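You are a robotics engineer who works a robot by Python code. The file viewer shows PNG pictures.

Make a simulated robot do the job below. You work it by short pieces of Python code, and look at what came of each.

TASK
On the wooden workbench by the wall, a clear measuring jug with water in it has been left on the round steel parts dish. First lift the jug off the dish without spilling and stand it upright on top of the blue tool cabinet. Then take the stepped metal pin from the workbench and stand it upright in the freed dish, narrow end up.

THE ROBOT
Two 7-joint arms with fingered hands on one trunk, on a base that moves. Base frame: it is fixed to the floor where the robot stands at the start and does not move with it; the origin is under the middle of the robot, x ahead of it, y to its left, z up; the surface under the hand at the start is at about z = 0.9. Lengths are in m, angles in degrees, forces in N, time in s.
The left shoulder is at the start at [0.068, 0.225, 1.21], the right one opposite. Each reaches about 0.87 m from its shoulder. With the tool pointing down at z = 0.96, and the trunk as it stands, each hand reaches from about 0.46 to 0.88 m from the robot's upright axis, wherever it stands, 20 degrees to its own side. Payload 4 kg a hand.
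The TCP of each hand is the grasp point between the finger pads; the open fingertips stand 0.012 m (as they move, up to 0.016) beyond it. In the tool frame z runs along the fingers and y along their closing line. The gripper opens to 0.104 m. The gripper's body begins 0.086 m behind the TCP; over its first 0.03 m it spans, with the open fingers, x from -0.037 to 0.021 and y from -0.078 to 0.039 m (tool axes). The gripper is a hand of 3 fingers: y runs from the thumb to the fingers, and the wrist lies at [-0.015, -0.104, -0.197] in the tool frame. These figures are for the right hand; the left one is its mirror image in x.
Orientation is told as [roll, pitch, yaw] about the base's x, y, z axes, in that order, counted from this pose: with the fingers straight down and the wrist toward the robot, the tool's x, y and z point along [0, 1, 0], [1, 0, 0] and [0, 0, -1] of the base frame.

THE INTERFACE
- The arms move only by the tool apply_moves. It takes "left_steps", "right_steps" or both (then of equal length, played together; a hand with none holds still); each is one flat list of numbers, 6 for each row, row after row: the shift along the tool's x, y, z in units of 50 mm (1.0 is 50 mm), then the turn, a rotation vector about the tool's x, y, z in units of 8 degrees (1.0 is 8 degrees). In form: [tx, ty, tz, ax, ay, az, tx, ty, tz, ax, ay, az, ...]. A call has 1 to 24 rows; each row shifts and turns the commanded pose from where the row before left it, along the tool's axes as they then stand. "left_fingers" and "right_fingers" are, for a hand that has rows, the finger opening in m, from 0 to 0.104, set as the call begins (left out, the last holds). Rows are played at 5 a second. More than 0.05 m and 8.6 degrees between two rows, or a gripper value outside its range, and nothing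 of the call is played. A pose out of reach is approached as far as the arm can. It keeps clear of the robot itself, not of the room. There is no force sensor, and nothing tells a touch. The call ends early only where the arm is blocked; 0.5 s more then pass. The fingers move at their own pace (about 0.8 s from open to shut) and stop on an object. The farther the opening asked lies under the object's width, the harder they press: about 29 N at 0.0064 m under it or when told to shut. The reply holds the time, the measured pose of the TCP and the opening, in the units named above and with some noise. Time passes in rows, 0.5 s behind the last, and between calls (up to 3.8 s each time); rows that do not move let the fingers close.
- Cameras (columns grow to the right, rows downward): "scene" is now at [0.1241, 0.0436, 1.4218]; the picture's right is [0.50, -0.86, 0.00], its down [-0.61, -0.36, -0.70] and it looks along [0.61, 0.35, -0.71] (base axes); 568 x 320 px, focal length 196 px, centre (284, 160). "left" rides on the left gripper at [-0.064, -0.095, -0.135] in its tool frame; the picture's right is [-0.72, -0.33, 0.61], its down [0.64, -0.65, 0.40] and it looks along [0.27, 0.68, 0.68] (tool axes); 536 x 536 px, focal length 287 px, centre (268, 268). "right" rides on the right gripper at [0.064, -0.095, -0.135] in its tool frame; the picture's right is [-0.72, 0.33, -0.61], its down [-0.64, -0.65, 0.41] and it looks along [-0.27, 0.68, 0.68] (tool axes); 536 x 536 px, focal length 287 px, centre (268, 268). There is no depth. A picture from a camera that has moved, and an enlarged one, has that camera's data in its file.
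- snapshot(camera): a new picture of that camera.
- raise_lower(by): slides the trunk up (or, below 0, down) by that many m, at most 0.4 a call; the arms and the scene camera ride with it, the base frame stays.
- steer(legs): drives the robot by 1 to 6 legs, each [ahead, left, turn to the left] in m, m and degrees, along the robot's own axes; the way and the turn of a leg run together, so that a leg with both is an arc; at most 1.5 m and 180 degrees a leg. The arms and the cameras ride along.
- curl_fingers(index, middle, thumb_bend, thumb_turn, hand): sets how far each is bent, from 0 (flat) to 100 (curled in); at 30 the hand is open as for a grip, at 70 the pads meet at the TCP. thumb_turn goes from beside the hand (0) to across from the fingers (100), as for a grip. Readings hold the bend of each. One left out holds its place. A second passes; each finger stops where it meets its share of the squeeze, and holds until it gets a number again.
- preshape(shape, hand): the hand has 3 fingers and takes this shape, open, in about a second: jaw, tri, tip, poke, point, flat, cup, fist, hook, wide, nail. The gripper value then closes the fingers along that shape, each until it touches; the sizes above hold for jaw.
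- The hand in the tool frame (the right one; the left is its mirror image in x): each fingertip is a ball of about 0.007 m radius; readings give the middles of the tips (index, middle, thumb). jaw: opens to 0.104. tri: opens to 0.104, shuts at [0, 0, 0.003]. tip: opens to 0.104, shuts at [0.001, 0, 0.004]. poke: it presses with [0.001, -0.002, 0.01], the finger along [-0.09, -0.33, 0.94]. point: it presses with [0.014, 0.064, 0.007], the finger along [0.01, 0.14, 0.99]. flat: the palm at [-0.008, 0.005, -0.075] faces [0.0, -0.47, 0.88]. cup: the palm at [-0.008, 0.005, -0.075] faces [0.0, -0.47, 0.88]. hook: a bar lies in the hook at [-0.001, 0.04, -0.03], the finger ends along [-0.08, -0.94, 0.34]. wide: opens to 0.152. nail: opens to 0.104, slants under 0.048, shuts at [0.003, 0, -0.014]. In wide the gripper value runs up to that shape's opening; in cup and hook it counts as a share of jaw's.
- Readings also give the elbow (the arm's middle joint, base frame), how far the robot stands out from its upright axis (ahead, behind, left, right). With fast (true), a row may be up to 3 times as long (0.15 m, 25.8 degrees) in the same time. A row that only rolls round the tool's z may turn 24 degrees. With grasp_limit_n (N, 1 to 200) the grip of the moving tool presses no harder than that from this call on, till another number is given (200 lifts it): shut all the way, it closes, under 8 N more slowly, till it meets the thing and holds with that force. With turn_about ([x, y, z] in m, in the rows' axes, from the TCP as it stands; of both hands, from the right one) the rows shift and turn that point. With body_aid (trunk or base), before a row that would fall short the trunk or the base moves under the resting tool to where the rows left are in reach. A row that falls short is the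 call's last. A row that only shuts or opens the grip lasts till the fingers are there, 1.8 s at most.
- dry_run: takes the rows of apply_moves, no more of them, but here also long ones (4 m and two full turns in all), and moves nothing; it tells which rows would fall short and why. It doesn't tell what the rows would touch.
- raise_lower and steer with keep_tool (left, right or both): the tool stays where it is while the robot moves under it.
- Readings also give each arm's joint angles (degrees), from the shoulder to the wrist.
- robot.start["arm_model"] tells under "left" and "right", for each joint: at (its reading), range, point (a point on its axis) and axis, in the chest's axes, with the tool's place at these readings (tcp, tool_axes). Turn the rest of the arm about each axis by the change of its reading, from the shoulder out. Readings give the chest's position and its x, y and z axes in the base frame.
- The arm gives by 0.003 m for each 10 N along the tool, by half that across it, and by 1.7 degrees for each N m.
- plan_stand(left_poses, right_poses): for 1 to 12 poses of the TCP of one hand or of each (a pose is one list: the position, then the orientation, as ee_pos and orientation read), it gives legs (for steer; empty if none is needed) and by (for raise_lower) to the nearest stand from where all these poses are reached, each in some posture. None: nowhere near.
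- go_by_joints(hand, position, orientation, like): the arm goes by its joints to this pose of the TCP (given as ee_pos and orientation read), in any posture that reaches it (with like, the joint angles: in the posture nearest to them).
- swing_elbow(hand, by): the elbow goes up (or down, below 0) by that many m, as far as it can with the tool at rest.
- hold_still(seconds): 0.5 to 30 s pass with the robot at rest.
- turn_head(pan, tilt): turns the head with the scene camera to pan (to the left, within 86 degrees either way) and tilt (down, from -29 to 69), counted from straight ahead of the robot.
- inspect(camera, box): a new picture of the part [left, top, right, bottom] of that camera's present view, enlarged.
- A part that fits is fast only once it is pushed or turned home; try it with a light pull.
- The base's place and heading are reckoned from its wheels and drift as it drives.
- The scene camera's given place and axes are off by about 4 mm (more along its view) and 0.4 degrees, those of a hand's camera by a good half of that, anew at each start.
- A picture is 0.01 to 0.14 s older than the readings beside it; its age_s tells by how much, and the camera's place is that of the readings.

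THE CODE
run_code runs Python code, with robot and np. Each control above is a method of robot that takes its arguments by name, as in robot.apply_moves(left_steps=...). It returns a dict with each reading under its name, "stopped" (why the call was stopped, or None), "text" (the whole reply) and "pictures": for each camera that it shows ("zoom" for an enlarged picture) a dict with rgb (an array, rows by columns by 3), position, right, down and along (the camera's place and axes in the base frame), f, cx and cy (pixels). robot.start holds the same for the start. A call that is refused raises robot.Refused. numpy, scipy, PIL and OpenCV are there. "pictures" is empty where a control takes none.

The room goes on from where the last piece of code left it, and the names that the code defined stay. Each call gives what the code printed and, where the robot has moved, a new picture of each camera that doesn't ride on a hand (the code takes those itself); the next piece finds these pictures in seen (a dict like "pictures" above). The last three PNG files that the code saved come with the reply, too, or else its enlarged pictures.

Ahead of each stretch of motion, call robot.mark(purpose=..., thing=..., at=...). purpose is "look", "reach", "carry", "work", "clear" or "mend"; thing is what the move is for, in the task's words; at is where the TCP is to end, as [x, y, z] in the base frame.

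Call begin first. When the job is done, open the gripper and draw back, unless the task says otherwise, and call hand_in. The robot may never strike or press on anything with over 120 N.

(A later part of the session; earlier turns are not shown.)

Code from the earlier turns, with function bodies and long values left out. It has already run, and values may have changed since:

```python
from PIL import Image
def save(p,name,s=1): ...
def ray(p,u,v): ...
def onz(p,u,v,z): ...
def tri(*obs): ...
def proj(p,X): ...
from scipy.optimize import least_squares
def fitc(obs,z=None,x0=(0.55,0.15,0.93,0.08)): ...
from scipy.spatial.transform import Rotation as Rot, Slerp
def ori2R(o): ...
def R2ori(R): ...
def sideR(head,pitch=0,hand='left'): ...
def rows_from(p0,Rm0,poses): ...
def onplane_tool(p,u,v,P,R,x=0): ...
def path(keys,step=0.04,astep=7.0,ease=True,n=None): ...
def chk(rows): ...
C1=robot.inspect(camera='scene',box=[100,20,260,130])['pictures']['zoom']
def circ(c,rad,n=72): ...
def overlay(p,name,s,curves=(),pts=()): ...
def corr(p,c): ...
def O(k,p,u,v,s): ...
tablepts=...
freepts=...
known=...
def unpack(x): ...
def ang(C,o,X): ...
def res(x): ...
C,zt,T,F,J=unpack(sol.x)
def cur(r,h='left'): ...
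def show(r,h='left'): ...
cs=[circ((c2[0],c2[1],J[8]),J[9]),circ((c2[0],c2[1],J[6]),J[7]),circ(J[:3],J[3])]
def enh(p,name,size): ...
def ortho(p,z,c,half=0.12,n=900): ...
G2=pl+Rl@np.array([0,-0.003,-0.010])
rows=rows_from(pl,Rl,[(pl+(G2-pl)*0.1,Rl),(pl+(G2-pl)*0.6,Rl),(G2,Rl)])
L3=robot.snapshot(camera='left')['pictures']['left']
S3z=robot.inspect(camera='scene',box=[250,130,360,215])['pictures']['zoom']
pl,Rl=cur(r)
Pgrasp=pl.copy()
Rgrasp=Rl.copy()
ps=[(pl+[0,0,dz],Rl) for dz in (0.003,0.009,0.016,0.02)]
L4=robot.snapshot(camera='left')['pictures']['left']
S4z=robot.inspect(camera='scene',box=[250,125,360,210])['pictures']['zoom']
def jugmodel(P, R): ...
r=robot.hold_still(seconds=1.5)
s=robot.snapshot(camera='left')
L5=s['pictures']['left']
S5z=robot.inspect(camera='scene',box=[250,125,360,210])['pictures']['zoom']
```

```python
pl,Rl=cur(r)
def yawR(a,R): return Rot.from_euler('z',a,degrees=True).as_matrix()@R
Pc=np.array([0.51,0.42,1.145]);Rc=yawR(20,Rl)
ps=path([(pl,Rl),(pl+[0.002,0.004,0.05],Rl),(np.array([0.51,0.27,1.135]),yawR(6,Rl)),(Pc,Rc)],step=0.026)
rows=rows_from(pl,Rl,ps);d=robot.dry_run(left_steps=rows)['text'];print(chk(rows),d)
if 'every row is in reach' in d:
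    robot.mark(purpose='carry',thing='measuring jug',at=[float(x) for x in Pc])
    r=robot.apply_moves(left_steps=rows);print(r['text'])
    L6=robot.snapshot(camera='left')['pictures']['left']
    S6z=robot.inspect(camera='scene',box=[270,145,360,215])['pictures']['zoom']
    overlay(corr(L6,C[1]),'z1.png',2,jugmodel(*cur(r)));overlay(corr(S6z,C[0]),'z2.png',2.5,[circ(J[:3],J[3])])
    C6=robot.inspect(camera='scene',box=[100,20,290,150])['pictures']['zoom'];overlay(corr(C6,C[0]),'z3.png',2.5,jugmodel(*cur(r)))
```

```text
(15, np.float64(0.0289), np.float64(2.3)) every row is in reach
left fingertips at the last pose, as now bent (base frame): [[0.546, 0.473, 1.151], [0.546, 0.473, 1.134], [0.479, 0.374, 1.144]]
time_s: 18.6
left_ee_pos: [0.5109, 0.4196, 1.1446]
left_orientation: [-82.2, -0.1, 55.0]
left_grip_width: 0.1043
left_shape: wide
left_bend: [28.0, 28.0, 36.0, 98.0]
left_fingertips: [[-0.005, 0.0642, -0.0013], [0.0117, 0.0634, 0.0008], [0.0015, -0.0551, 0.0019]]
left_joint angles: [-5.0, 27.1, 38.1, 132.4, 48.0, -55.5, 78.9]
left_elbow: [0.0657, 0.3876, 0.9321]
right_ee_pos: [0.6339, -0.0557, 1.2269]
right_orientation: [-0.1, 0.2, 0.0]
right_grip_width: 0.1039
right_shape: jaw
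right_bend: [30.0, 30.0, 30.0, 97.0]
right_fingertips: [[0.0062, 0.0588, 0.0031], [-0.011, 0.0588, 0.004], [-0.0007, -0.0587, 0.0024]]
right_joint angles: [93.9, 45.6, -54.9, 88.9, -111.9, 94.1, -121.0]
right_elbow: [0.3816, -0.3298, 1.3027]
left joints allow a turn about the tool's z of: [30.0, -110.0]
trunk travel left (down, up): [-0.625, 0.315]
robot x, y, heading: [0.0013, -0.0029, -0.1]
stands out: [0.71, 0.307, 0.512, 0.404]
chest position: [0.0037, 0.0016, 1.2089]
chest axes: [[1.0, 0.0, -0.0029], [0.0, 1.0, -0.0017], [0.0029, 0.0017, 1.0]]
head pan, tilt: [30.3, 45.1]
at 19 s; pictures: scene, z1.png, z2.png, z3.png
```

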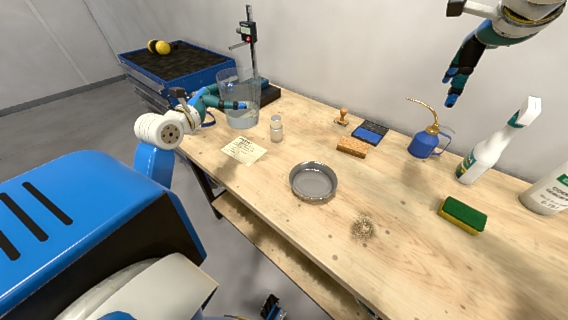

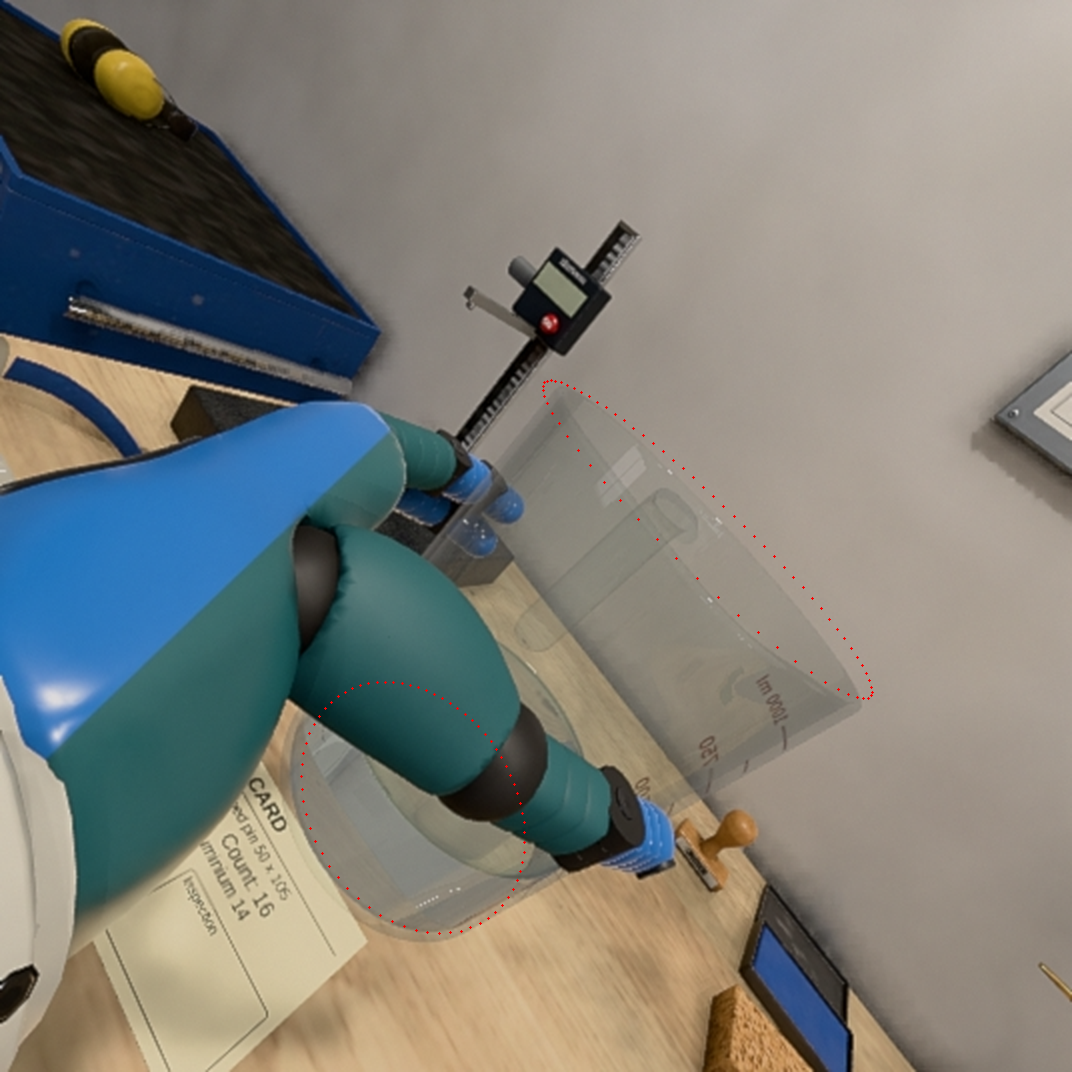

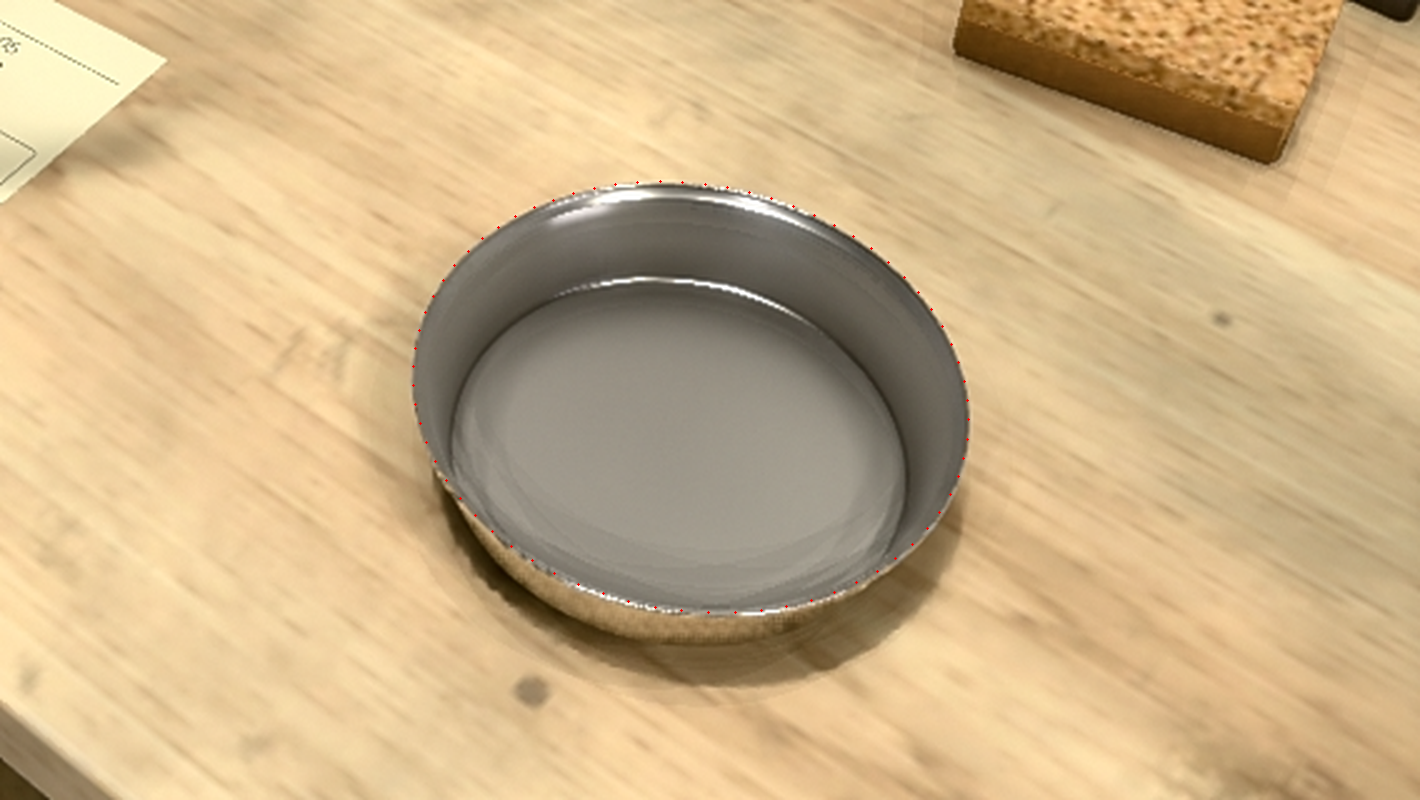

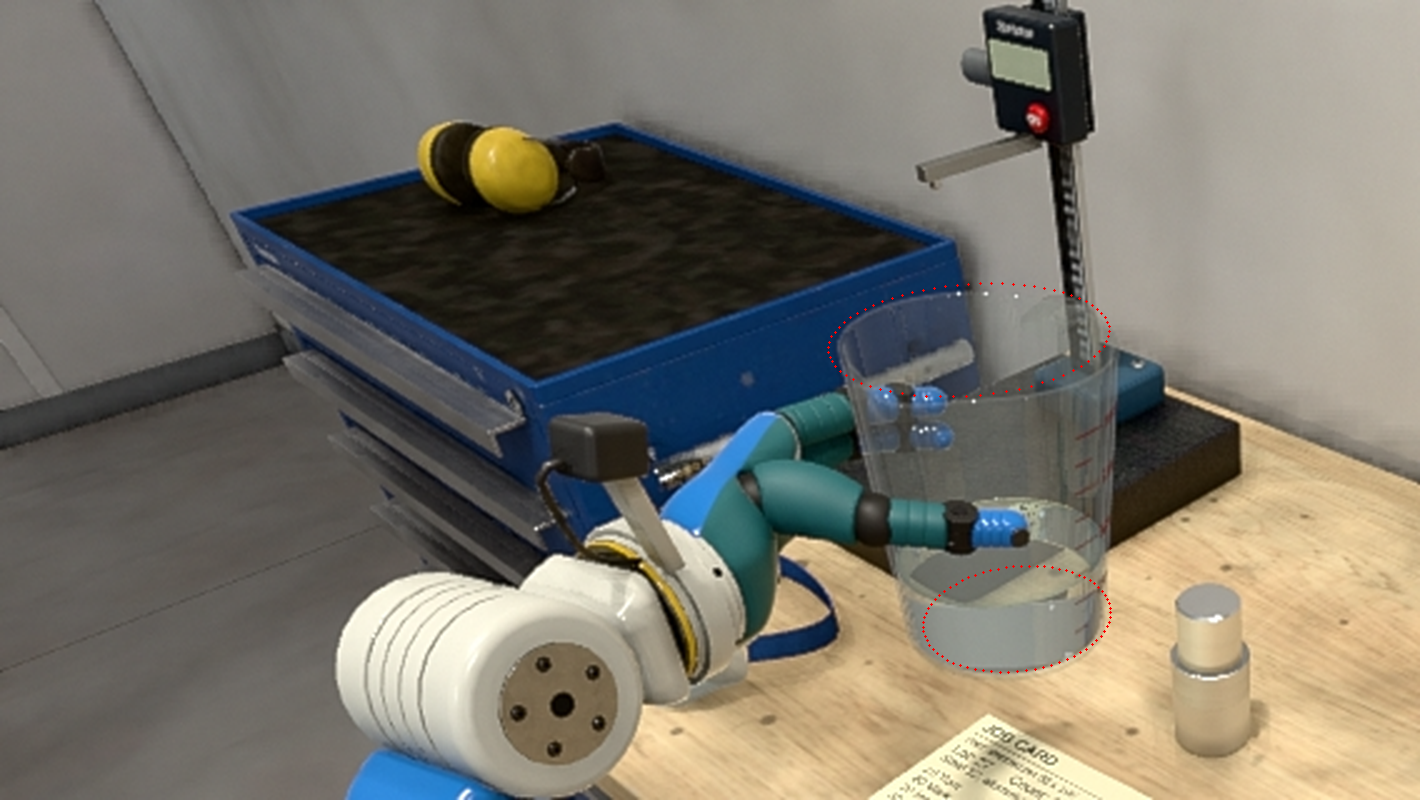

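```python
qs=corr(C6,C[0]);ql=corr(L6,C[1])
CN=tri((qs,535/2.5,388/2.5),(ql,20/2,181/2));CB=tri((qs,953/2.5,241/2.5),(ql,381/2,330/2))
print('near front',CN,'near back',CB)
print('scriber',tri((qs,922/2.5,172/2.5),(ql,467/2,293/2)))
print('muff',tri((qs,512/2.5,168/2.5),(ql,129/2,83/2)))
print('spot',tri((qs,747/2.5,380/2.5),(ql,197/2,300/2)))
zr=(CN[0][2]+CB[0][2])/2
print([onz(qs,u/2.5,v/2.5,zr).round(3) for u,v in [(535,388),(953,241),(617,124),(231,213)]])
fl=[(453,440),(470,370),(540,303),(650,278),(760,295),(850,355),(900,440),(903,510)]
for z in (0.905,0.91,0.915):print(fitc([(corr(S6z,C[0]),fl,2.5)],z))
nb=np.array([np.cos(np.radians(-10)),np.sin(np.radians(-10)),0]);tb=np.array([-nb[1],nb[0],0])
print('corner n,t',CN[0]@nb,CN[0]@tb)
# same poses as seen from the planned stand (0.08,0.66,-10)
def tobase(X,B): 
    return Rot.from_euler('z',-B[2],degrees=True).apply(np.array(X)-[B[0],B[1],0])
B=(0.08,0.66,-10)
tgt=CN[0]+0.14*nb+0.15*tb;tgt[2]=1.05
pl,Rl=cur(r)
tt=tobase(tgt,B);print(tgt,tt)
print(robot.dry_run(left_steps=rows_from(pl,Rl,[(tt+[0,0,0.08],yawR(15,Rl)),(tt,yawR(15,Rl))]))['text'])
pr,Rr=cur(r,'right')
pp=tobase([0.652,0.383,0.985],B);dd=tobase([0.504,0.16,1.0],B);print(pp,dd)
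print(robot.dry_run(right_steps=rows_from(pr,Rr,[(pp+[0,0,0.1],yawR(-10,Rr)),(pp,yawR(-10,Rr)),(pp+[0,0,0.08],yawR(-10,Rr)),(dd+[0,0,0.07],yawR(-25,Rr)),(dd,yawR(-25,Rr))]))['text'])
```

```text
near front (array([0.7173, 1.1299, 0.9455]), [0.0008, 0.0008]) near back (array([1.1281, 0.9916, 0.974 ]), [0.0019, 0.0019])
scriber (array([0.7945, 0.6935, 1.1607]), [0.0003, 0.0003])
muff (array([0.9653, 1.4498, 1.0166]), [0.0013, 0.0013])
spot (array([0.8629, 1.0335, 0.9189]), [0.0014, 0.0014])
[array([0.698, 1.096, 0.96 ]), array([1.157, 1.017, 0.96 ]), array([1.278, 1.693, 0.96 ]), array([0.823, 1.782, 0.96 ])]
(array([0.5103, 0.1624, 0.905 , 0.0641]), 0.0004)
(array([0.5066, 0.1613, 0.91  , 0.0635]), 0.0004)
(array([0.5028, 0.1601, 0.915 , 0.0628]), 0.0004)
corner n,t 0.5101975252897923 1.2372921179689829
[0.88122031 1.25331042 1.05      ] [0.6860207  0.72342715 1.05      ]
every row is in reach
left fingertips at the last pose, as now bent (base frame): [[0.707, 0.784, 1.056], [0.706, 0.785, 1.039], [0.668, 0.672, 1.05]]
[ 0.61141058 -0.17346499  0.985     ] [ 0.50438258 -0.41877705  1.        ]
every row is in reach
right fingertips at the last pose, as now bent (base frame): [[0.558, -0.439, 0.998], [0.552, -0.454, 0.997], [0.449, -0.395, 0.999]]
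at 19 s; pictures: scene
```

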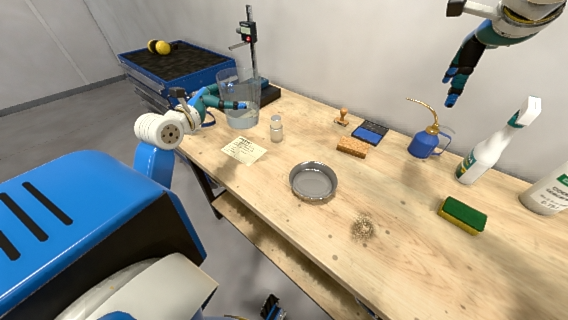

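```python
robot.mark(purpose='look',thing='blue tool cabinet',at=[float(x) for x in pl])
r=robot.turn_head(pan=62,tilt=42);show(r)
S7=r['pictures']['scene']
def rect(n0,n1,t0,t1,z):
    c=[(n0,t0),(n1,t0),(n1,t1),(n0,t1),(n0,t0)];out=[]
    for a,b in zip(c,c[1:]):
        for s in np.linspace(0,1,30):out.append((a[0]+(b[0]-a[0])*s)*nb+(a[1]+(b[1]-a[1])*s)*tb+[0,0,z])
    return np.array(out)
overlay(corr(S7,C[0]),'z1.png',2.5,[circ((0.09,0.70,0),0.37)])
```

```text
None {'time_s': 20.0, 'left_ee_pos': [0.511, 0.4196, 1.1447], 'left_orientation': [-82.2, -0.1, 55.0], 'left_grip_width': 0.1043, 'left_shape': 'wide', 'left_bend': [28.0, 28.0, 36.0, 98.0], 'left_fingertips': [[-0.005, 0.0642, -0.0013], [0.0117, 0.0634, 0.0008], [0.0015, -0.0551, 0.0019]], 'left_joint angles': [-5.0, 27.1, 38.1, 132.3, 48.0, -55.5, 78.9], 'left_elbow': [0.0657, 0.3876, 0.9321], 'robot x, y, heading': [0.0013, -0.0029, -0.1], 'chest position': [0.0037, 0.0016, 1.2088]}
Traceback (most recent call last):
  File "code22", line 4, in <module>
    S7=r['pictures']['scene']
       ~~~~~~~~~~~~~^^^^^^^^^
KeyError: 'scene'
at 20 s; pictures: scene
```

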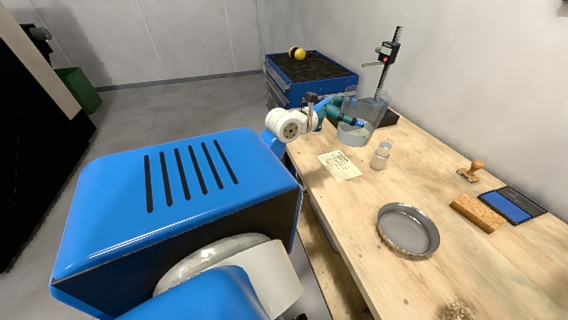

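```python
S7=seen['scene'];q=corr(S7,C[0])
print([onz(q,u,v,0).round(2) for u,v in [(96,128),(50,200),(5,272)]])
def rect(n0,n1,t0,t1,z):
    c=[(n0,t0),(n1,t0),(n1,t1),(n0,t1),(n0,t0)];out=[]
    for a,b in zip(c,c[1:]):
        for s in np.linspace(0,1,30):out.append((a[0]+(b[0]-a[0])*s)*nb+(a[1]+(b[1]-a[1])*s)*tb+[0,0,z])
    return np.array(out)
overlay(q,'z1.png',2.5,[circ((0.09,0.70,0),0.37)])
```

```text
[array([-1.05,  3.18,  0.  ]), array([-1.23,  1.98,  0.  ]), array([-1.32,  1.36,  0.  ])]
at 20 s; pictures: z1.png
```

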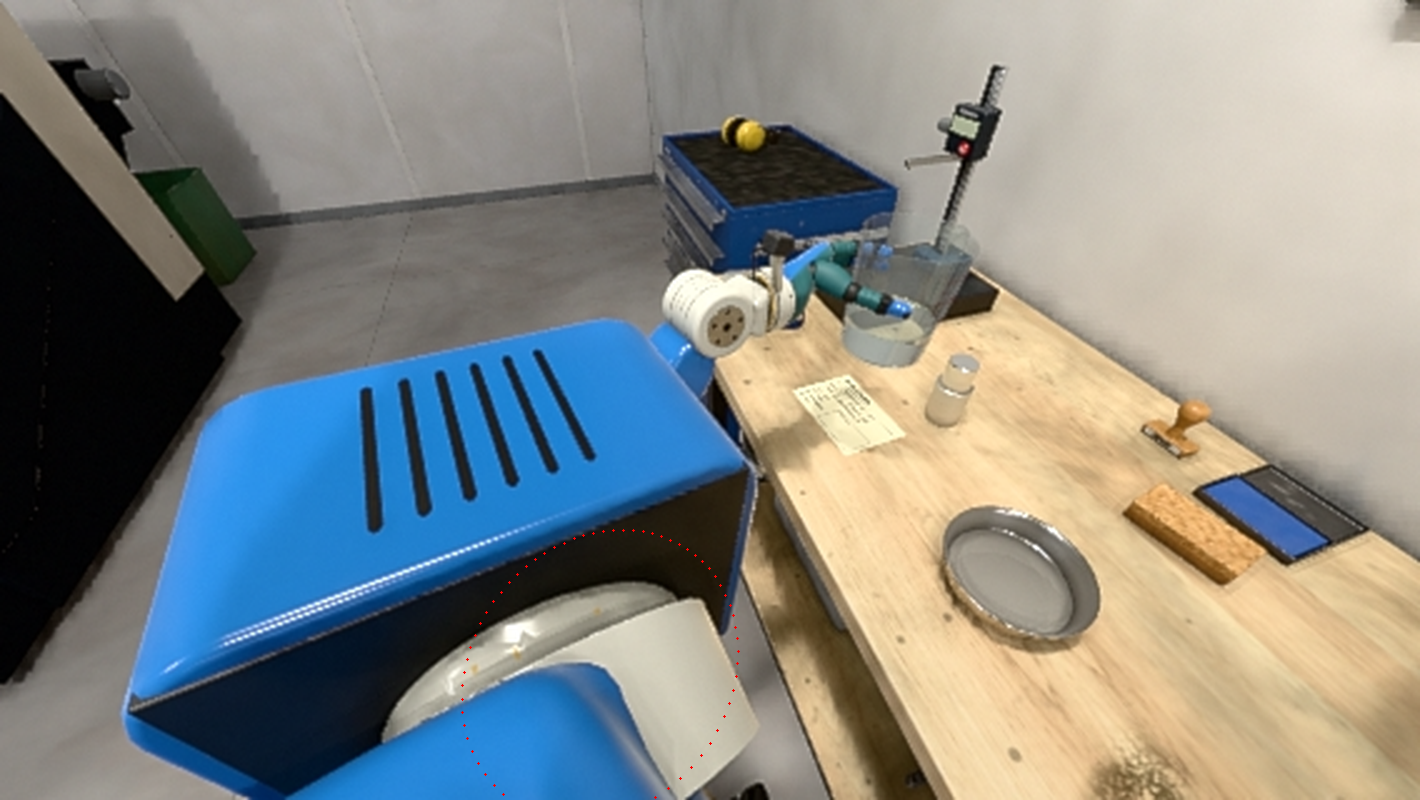

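```python
robot.mark(purpose='carry',thing='measuring jug',at=[0.666,1.025,1.145])
r=robot.steer(legs=[[0.029,0.705,-10]]);print(r['text'])
L8=robot.snapshot(camera='left')['pictures']['left']
S8=robot.snapshot(camera='scene')['pictures']['scene']
R8=robot.snapshot(camera='right')['pictures']['right']
C8=robot.inspect(camera='scene',box=[200,40,440,200])['pictures']['zoom']
overlay(corr(L8,C[1]),'z1.png',2,jugmodel(*cur(r)));overlay(corr(C8,C[0]),'z2.png',2.5,jugmodel(*cur(r)));save(R8,'z3.png',2)
```

```text
time_s: 24.4
left_ee_pos: [0.6676, 1.0223, 1.1457]
left_orientation: [-82.2, -0.2, 44.5]
left_grip_width: 0.1027
left_shape: wide
left_bend: [28.0, 28.0, 36.0, 98.0]
left_fingertips: [[-0.005, 0.0642, -0.0013], [0.0123, 0.0626, 0.0017], [0.0015, -0.0551, 0.0019]]
left_joint angles: [-5.0, 27.1, 38.1, 132.4, 48.0, -55.6, 78.9]
left_elbow: [0.2267, 1.0735, 0.9339]
right_ee_pos: [0.7027, 0.5342, 1.2268]
right_orientation: [-0.1, 0.2, -10.7]
right_grip_width: 0.1039
right_shape: jaw
right_bend: [30.0, 30.0, 30.0, 97.0]
right_fingertips: [[0.0062, 0.0588, 0.0031], [-0.011, 0.0588, 0.004], [-0.0007, -0.0587, 0.0024]]
right_joint angles: [93.9, 45.6, -54.9, 88.8, -111.9, 94.1, -121.0]
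right_elbow: [0.4027, 0.3069, 1.3064]
trunk travel left (down, up): [-0.625, 0.315]
robot x, y, heading: [0.0913, 0.7041, -10.5]
stands out: [0.71, 0.308, 0.512, 0.404]
chest position: [0.0936, 0.7066, 1.208]
chest axes: [[0.9829, -0.1839, -0.0029], [0.1839, 0.9829, -0.0021], [0.0032, 0.0016, 1.0]]
head pan, tilt: [62.0, 42.0]
at 24 s; pictures: scene, z1.png, z2.png, z3.png
```

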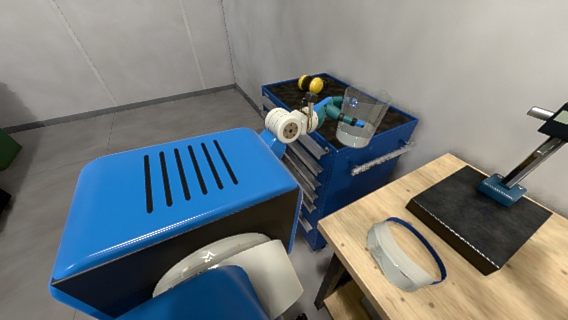

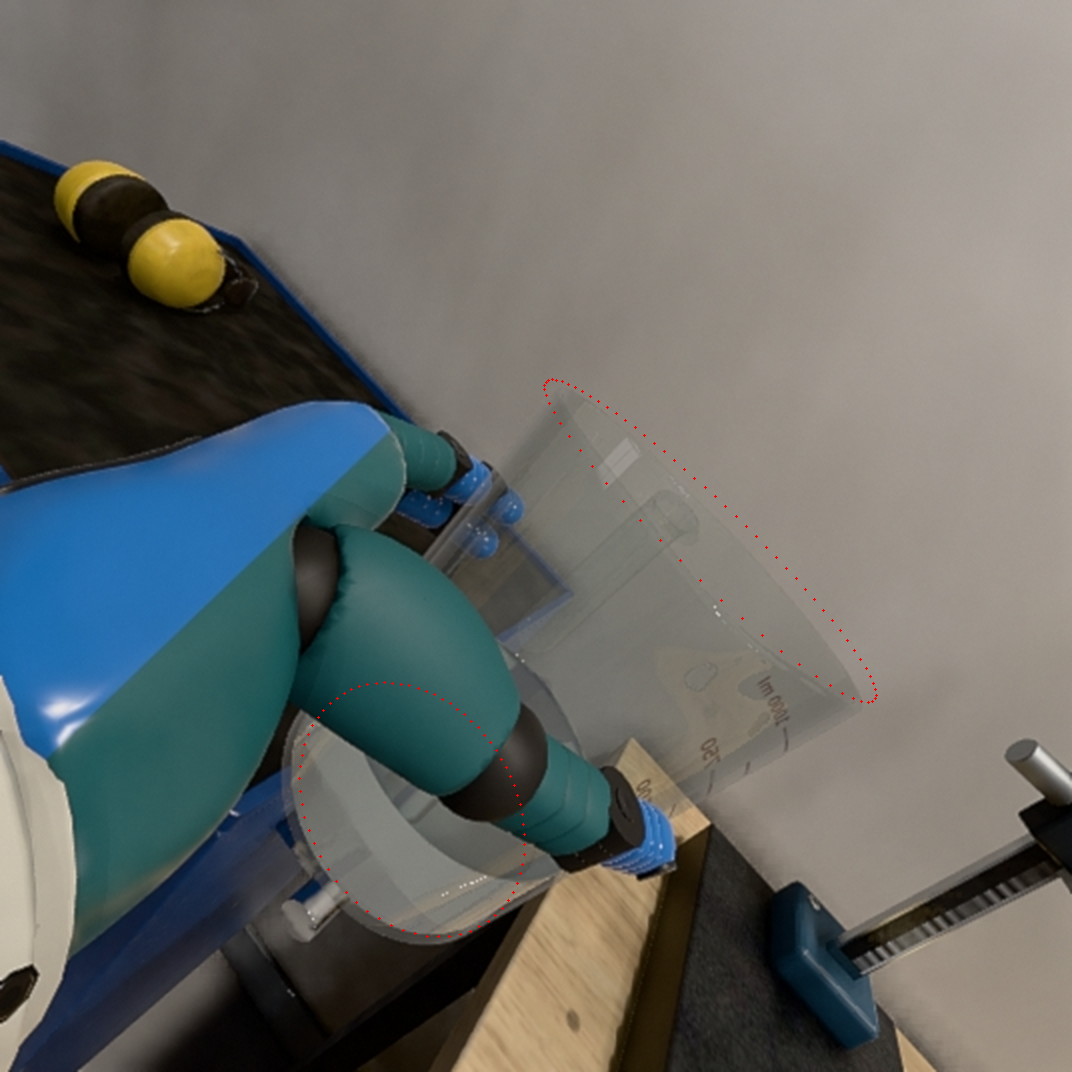

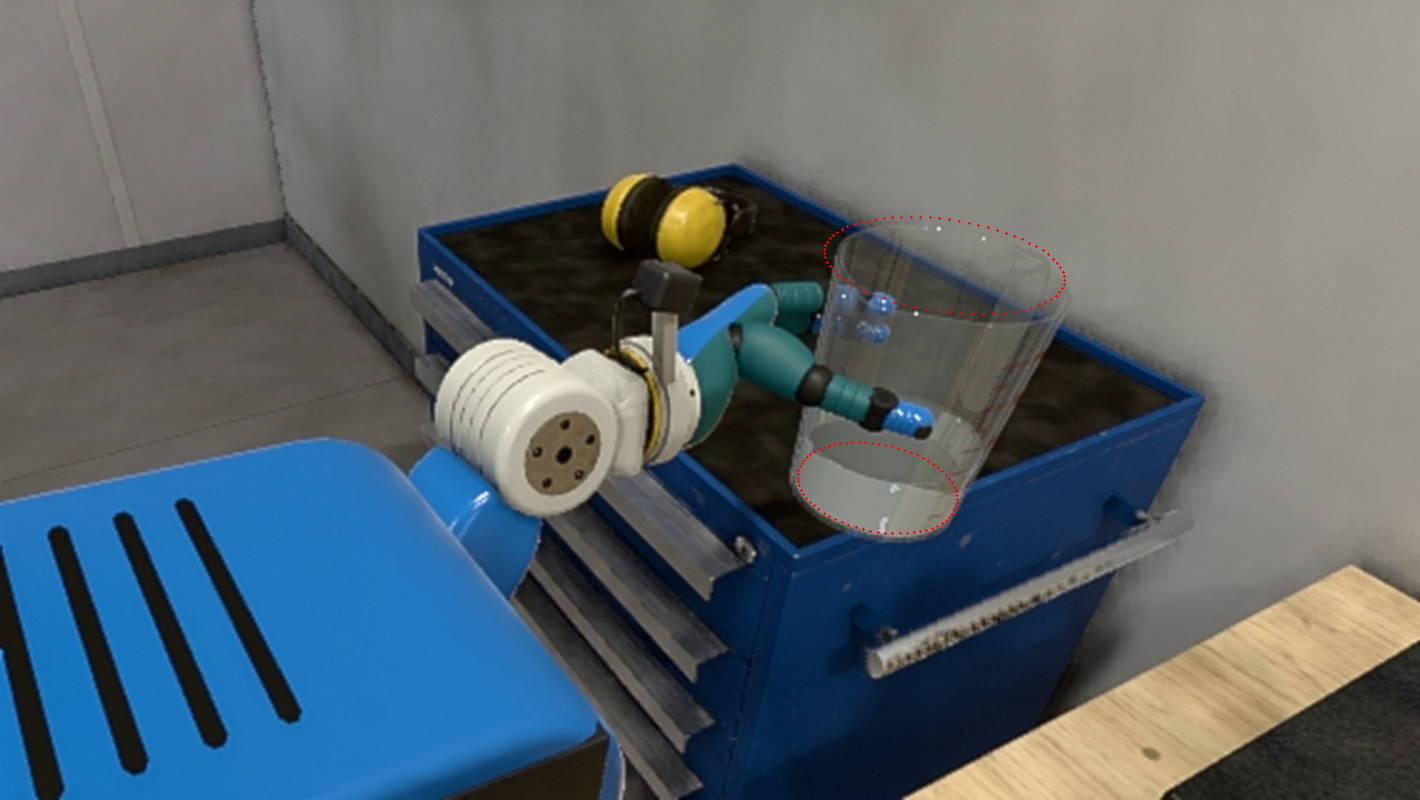

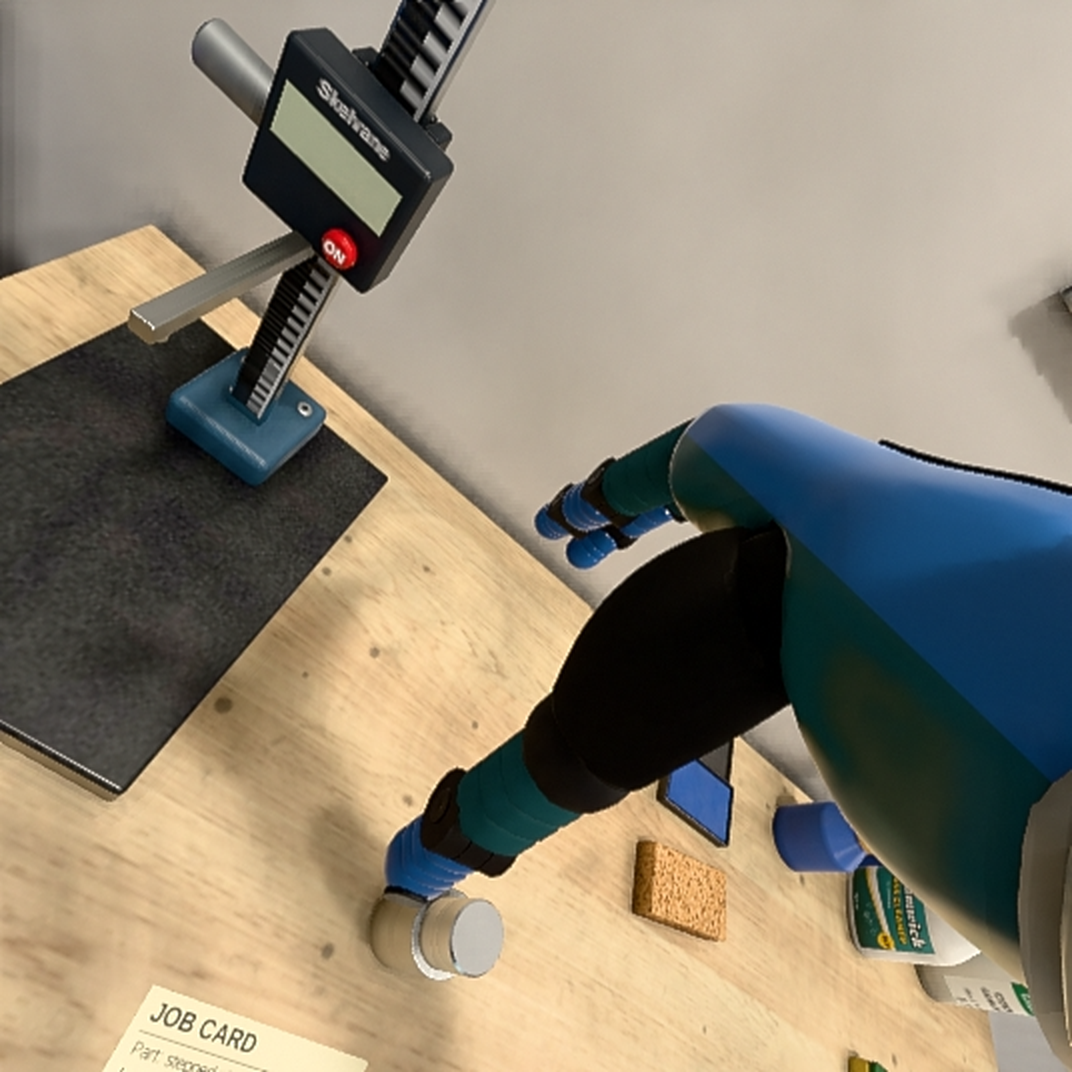

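```python
Ca=robot.inspect(camera='scene',box=[385,100,435,140])['pictures']['zoom']
La=robot.inspect(camera='left',box=[230,240,330,340])['pictures']['zoom']
Lb=robot.inspect(camera='left',box=[0,50,180,230])['pictures']['zoom']
def gam(p,name,s,g=0.6):
    im=np.asarray(p['rgb']).astype(float)/255
    im=Image.fromarray((im**g*255).astype('uint8'));im.resize((int(im.width*s),int(im.height*s)),Image.LANCZOS).save(name)
gam(Ca,'z1.png',2.5);enh(La,'z2.png',(1072,1072));gam(Lb,'z3.png',2)
```

```text
at 24 s; pictures: z1.png, z2.png, z3.png
```

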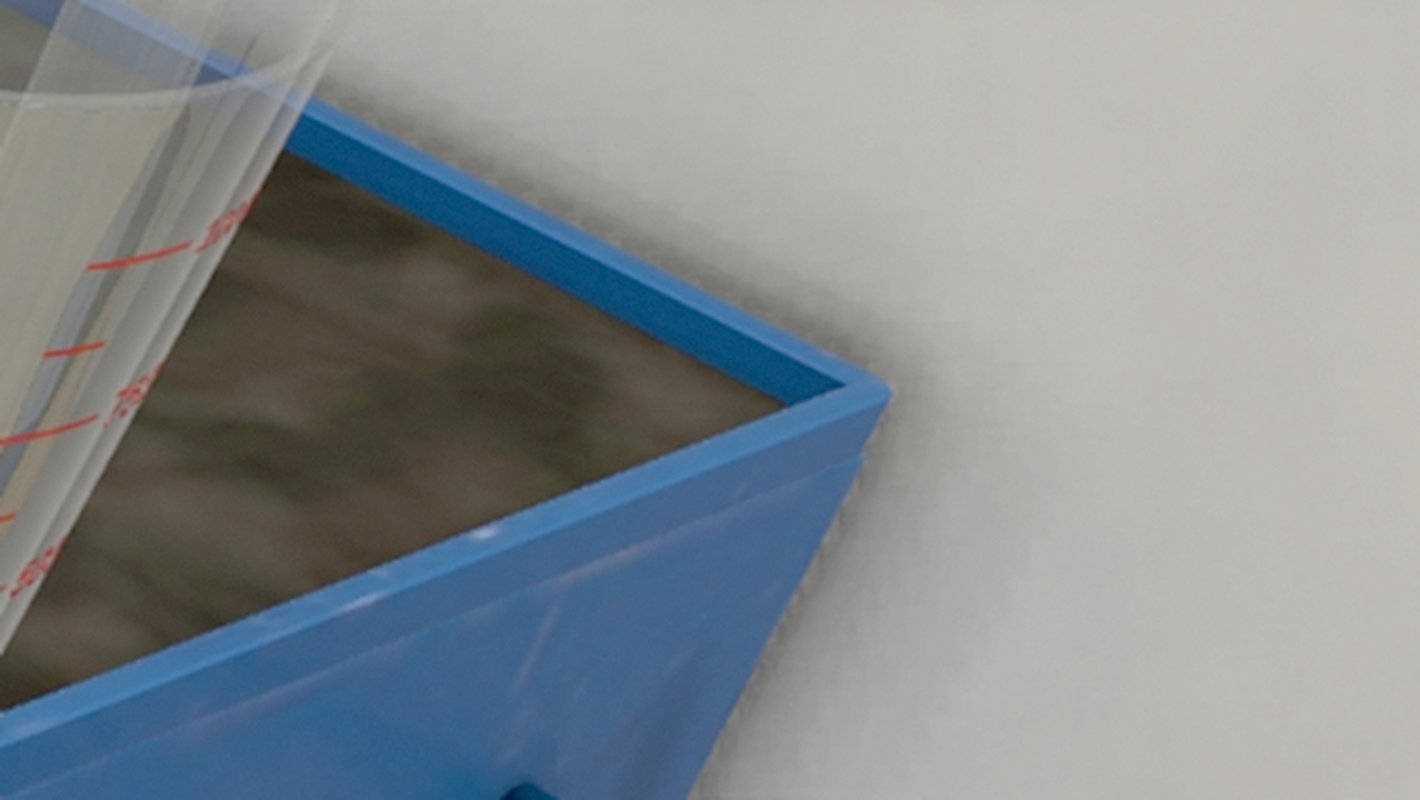

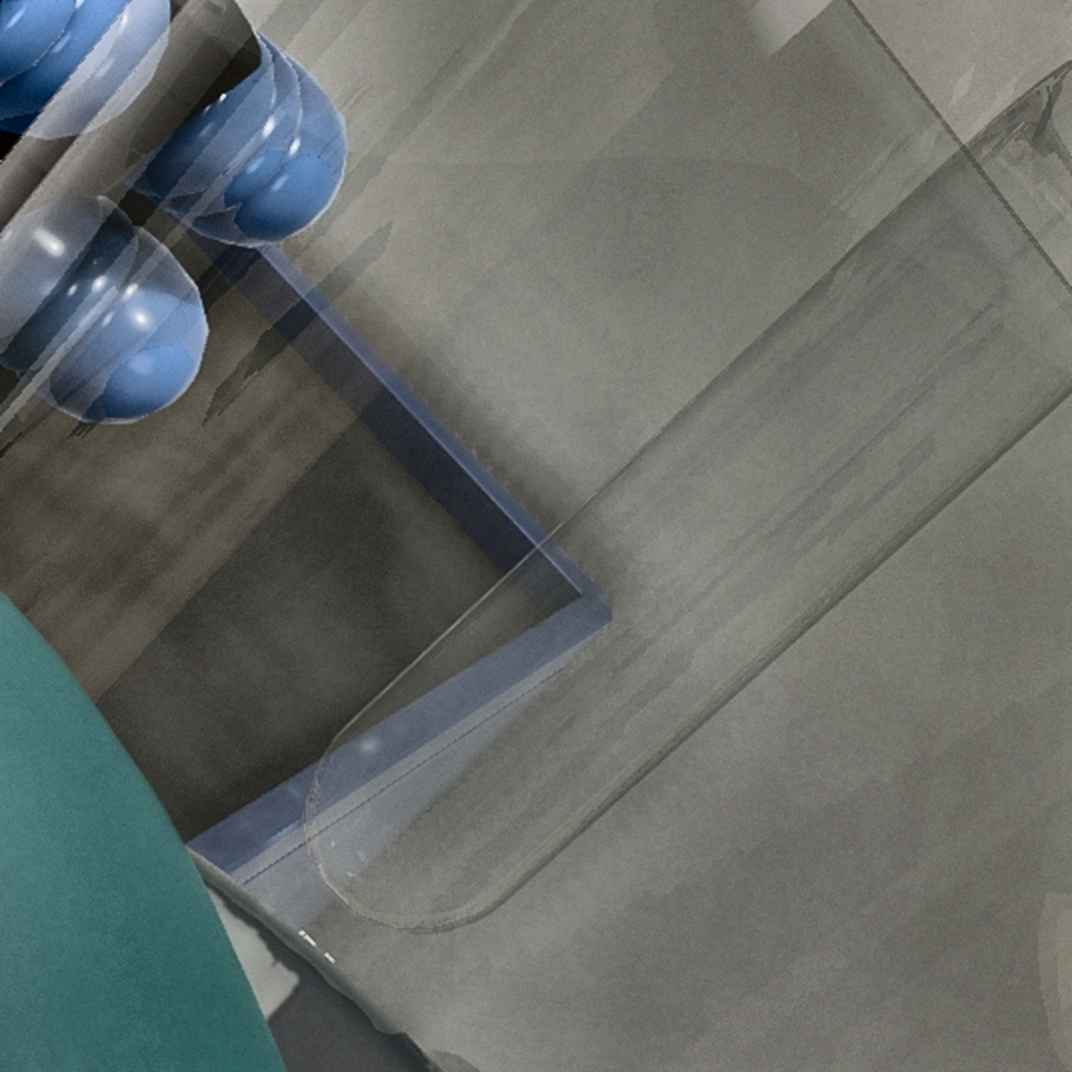

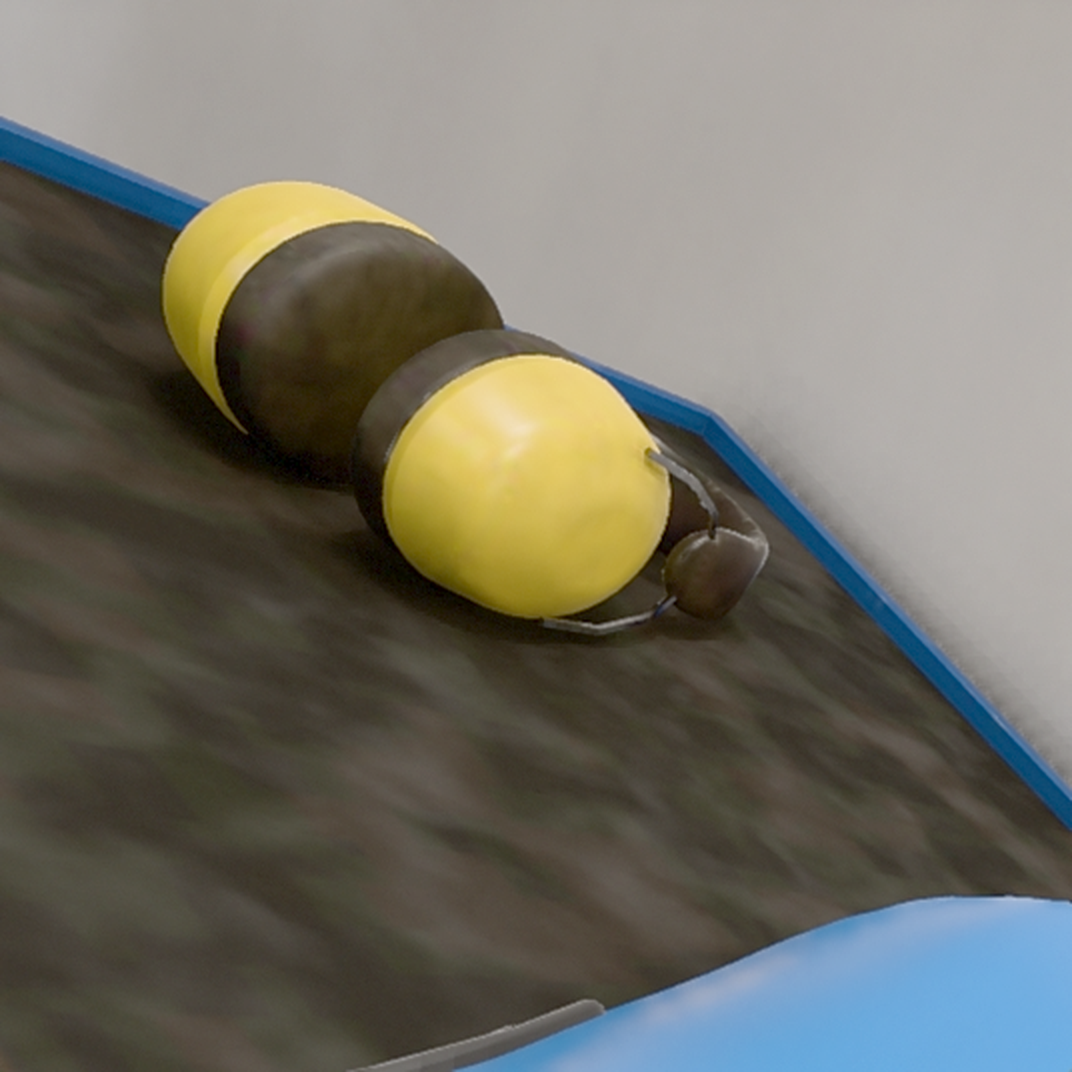

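```python
post=[L8,S8,R8,C8,Ca,La,Lb]
def drift(p,D):
    Rz=Rot.from_euler('z',D[2]).as_matrix();c=np.array([0.09,0.7,0])
    q=dict(p);q['position']=Rz@(np.array(p['position'])-c)+c+[D[0],D[1],0]
    for k in('right','down','along'):q[k]=Rz@np.array(p[k])
    return q
table2=[list(t) for t in tablepts]
table2[0].append(O(2,R8,154,986,2));table2[4].append(O(2,R8,327,951,2));table2[5].append(O(2,R8,375,652,2));table2[6].append(O(2,R8,409,801,2));table2[7].append(O(2,R8,224,705,2))
table2.append([O(0,C8,1351,566,2.5),O(1,L8,632,739,2),O(2,R8,153,225,2)])
table2.append([O(0,C8,1152,754,2.5),O(1,L8,573,1020,2)])
free2=[list(t) for t in freepts]
free2[0].append(O(2,R8,476,937,2));free2[4]+= [O(2,R8,338,249,2),O(1,L6,549,323,2)];free2[6].append(O(2,R8,120,790,2))
free2.append([O(0,C8,965,541,2.5),O(0,C6,747,380,2.5),O(1,L6,197,300,2)])
rimpts=[[O(0,Ca,891,390,2.5),O(1,La,612,612,2),O(0,C6,953,241,2.5),O(1,L6,381,330,2),O(0,C1,1109,287,2.5)],
 [O(0,C8,797,557,2.5),O(0,C6,535,388,2.5),O(0,C1,614,463,2.5)],
 [O(0,C8,735,164,2.5),O(1,Lb,712,409,2),O(0,C6,617,124,2.5)],
 [O(0,C8,418,229,2.5),O(0,C6,231,213,2.5),O(0,C1,255,256,2.5)],
 [O(0,Ca,485,533,2.5),O(1,La,369,745,2)],[O(0,Ca,846,385,2.5),O(1,La,585,595,2)]]
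def unp(x):
    C=x[:18].reshape(3,6);D=x[18:21];zt,zr=x[21:23];i=23
    T=x[i:i+2*len(table2)].reshape(-1,2);i+=2*len(table2)
    F=x[i:i+3*len(free2)].reshape(-1,3);i+=3*len(free2)
    return C,D,zt,zr,T,F,x[i:].reshape(-1,2)
def ang2(C,D,o,X):
    k,p,u,v=o;q=corr(p,C[k])
    if any(p is z for z in post):q=drift(q,D)
    return (proj(q,X)-[u,v])/p['f']
def res2(x):
    C,D,zt,zr,T,F,K=unp(x);r=[]
    for k,(sp,sa) in enumerate([(0.004,0.4),(0.0025,0.25),(0.0025,0.25)]):
        r+=list(C[k,:3]/(np.array([sp,sp,sp*1.5])))+list(C[k,3:]/np.radians(sa))
    r+=list(D/[0.02,0.02,0.03])
    for t,obs in zip(T,table2):
        for o in obs:r+=list(ang2(C,D,o,[t[0],t[1],zt])/0.002)
    for t,obs in zip(K,rimpts):
        for o in obs:r+=list(ang2(C,D,o,[t[0],t[1],zr])/0.002)
    for f,obs in zip(F,free2):
        for o in obs:r+=list(ang2(C,D,o,f)/0.003)
    for X,o in known:r+=list(ang2(C,D,o,X)/(0.003 if o[0]==0 else 0.015))
    return np.array(r)
x0=np.r_[C.ravel(),0,0,0,0.9,0.965,np.concatenate([onz(*o[0][1:],0.9)[:2] for o in table2]),np.concatenate([tri(*[o[1:] for o in obs])[0] for obs in free2]),np.concatenate([onz(*o[0][1:],0.965)[:2] for o in rimpts])]
sol2=least_squares(res2,x0,loss='soft_l1',x_scale=0.003)
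C2,D,zt2,zr,T2,F2,K=unp(sol2.x)
print(np.c_[C2[:,:3]*1000,np.degrees(C2[:,3:])].round(2));print('drift',D,np.degrees(D[2]),'table',zt2,'rim',zr,'rms',np.sqrt(np.mean(sol2.fun**2)),np.abs(sol2.fun).max());print(K.round(3));print('pin',F2[0])
print('post only',tri((corr(Ca,C2[0]),846/2.5,385/2.5),(corr(La,C2[1]),585/2,595/2)),tri((corr(Ca,C2[0]),485/2.5,533/2.5),(corr(La,C2[1]),369/2,745/2)))
# lip height: inner top corner, then the mat line on the same vertical plane
for q,top,mat,s in ((corr(Ca,C2[0]),(846,385),(600,308),2.5),(corr(La,C2[1]),(585,595),(400,463),2)):
    A=onz(q,top[0]/s,top[1]/s,zr);o,d=ray(q,mat[0]/s,mat[1]/s)
    X=o+d*((A-o)@nb)/(d@nb);print('mat z',X[2])
Jz=robot.inspect(camera='scene',box=[315,80,405,155])['pictures']['zoom'];gam(Jz,'z1.png',2.5,0.8)
Jl=robot.inspect(camera='left',box=[130,170,450,490])['pictures']['zoom'];enh(Jl,'z2.png',(1072,1072))
```

```text
[[ 0.41  6.02  6.11  0.04  0.11  0.06]
 [-0.68 -1.51 -0.63 -0.1   0.13 -0.03]
 [ 1.   -0.49 -1.49 -0.14  0.04 -0.07]]
drift [0.0050262  0.00282259 0.00772007] 0.4423276766045023 table 0.8994474492383213 rim 0.9707549033012192 rms 5.562084249692193 57.01059993366713
[[1.134 0.996]
 [0.683 1.071]
 [1.253 1.664]
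 [0.802 1.739]
 [1.01  1.021]
 [1.13  1.002]]
pin [0.65332577 0.383928   1.00217547]
post only (array([1.1277, 0.9916, 0.9702]), [0.0006, 0.0006]) (array([1.0096, 1.0112, 0.9694]), [0.0003, 0.0003])
mat z 0.9615030539329738
mat z 0.9602811597495389
at 24 s; pictures: z1.png, z2.png
```

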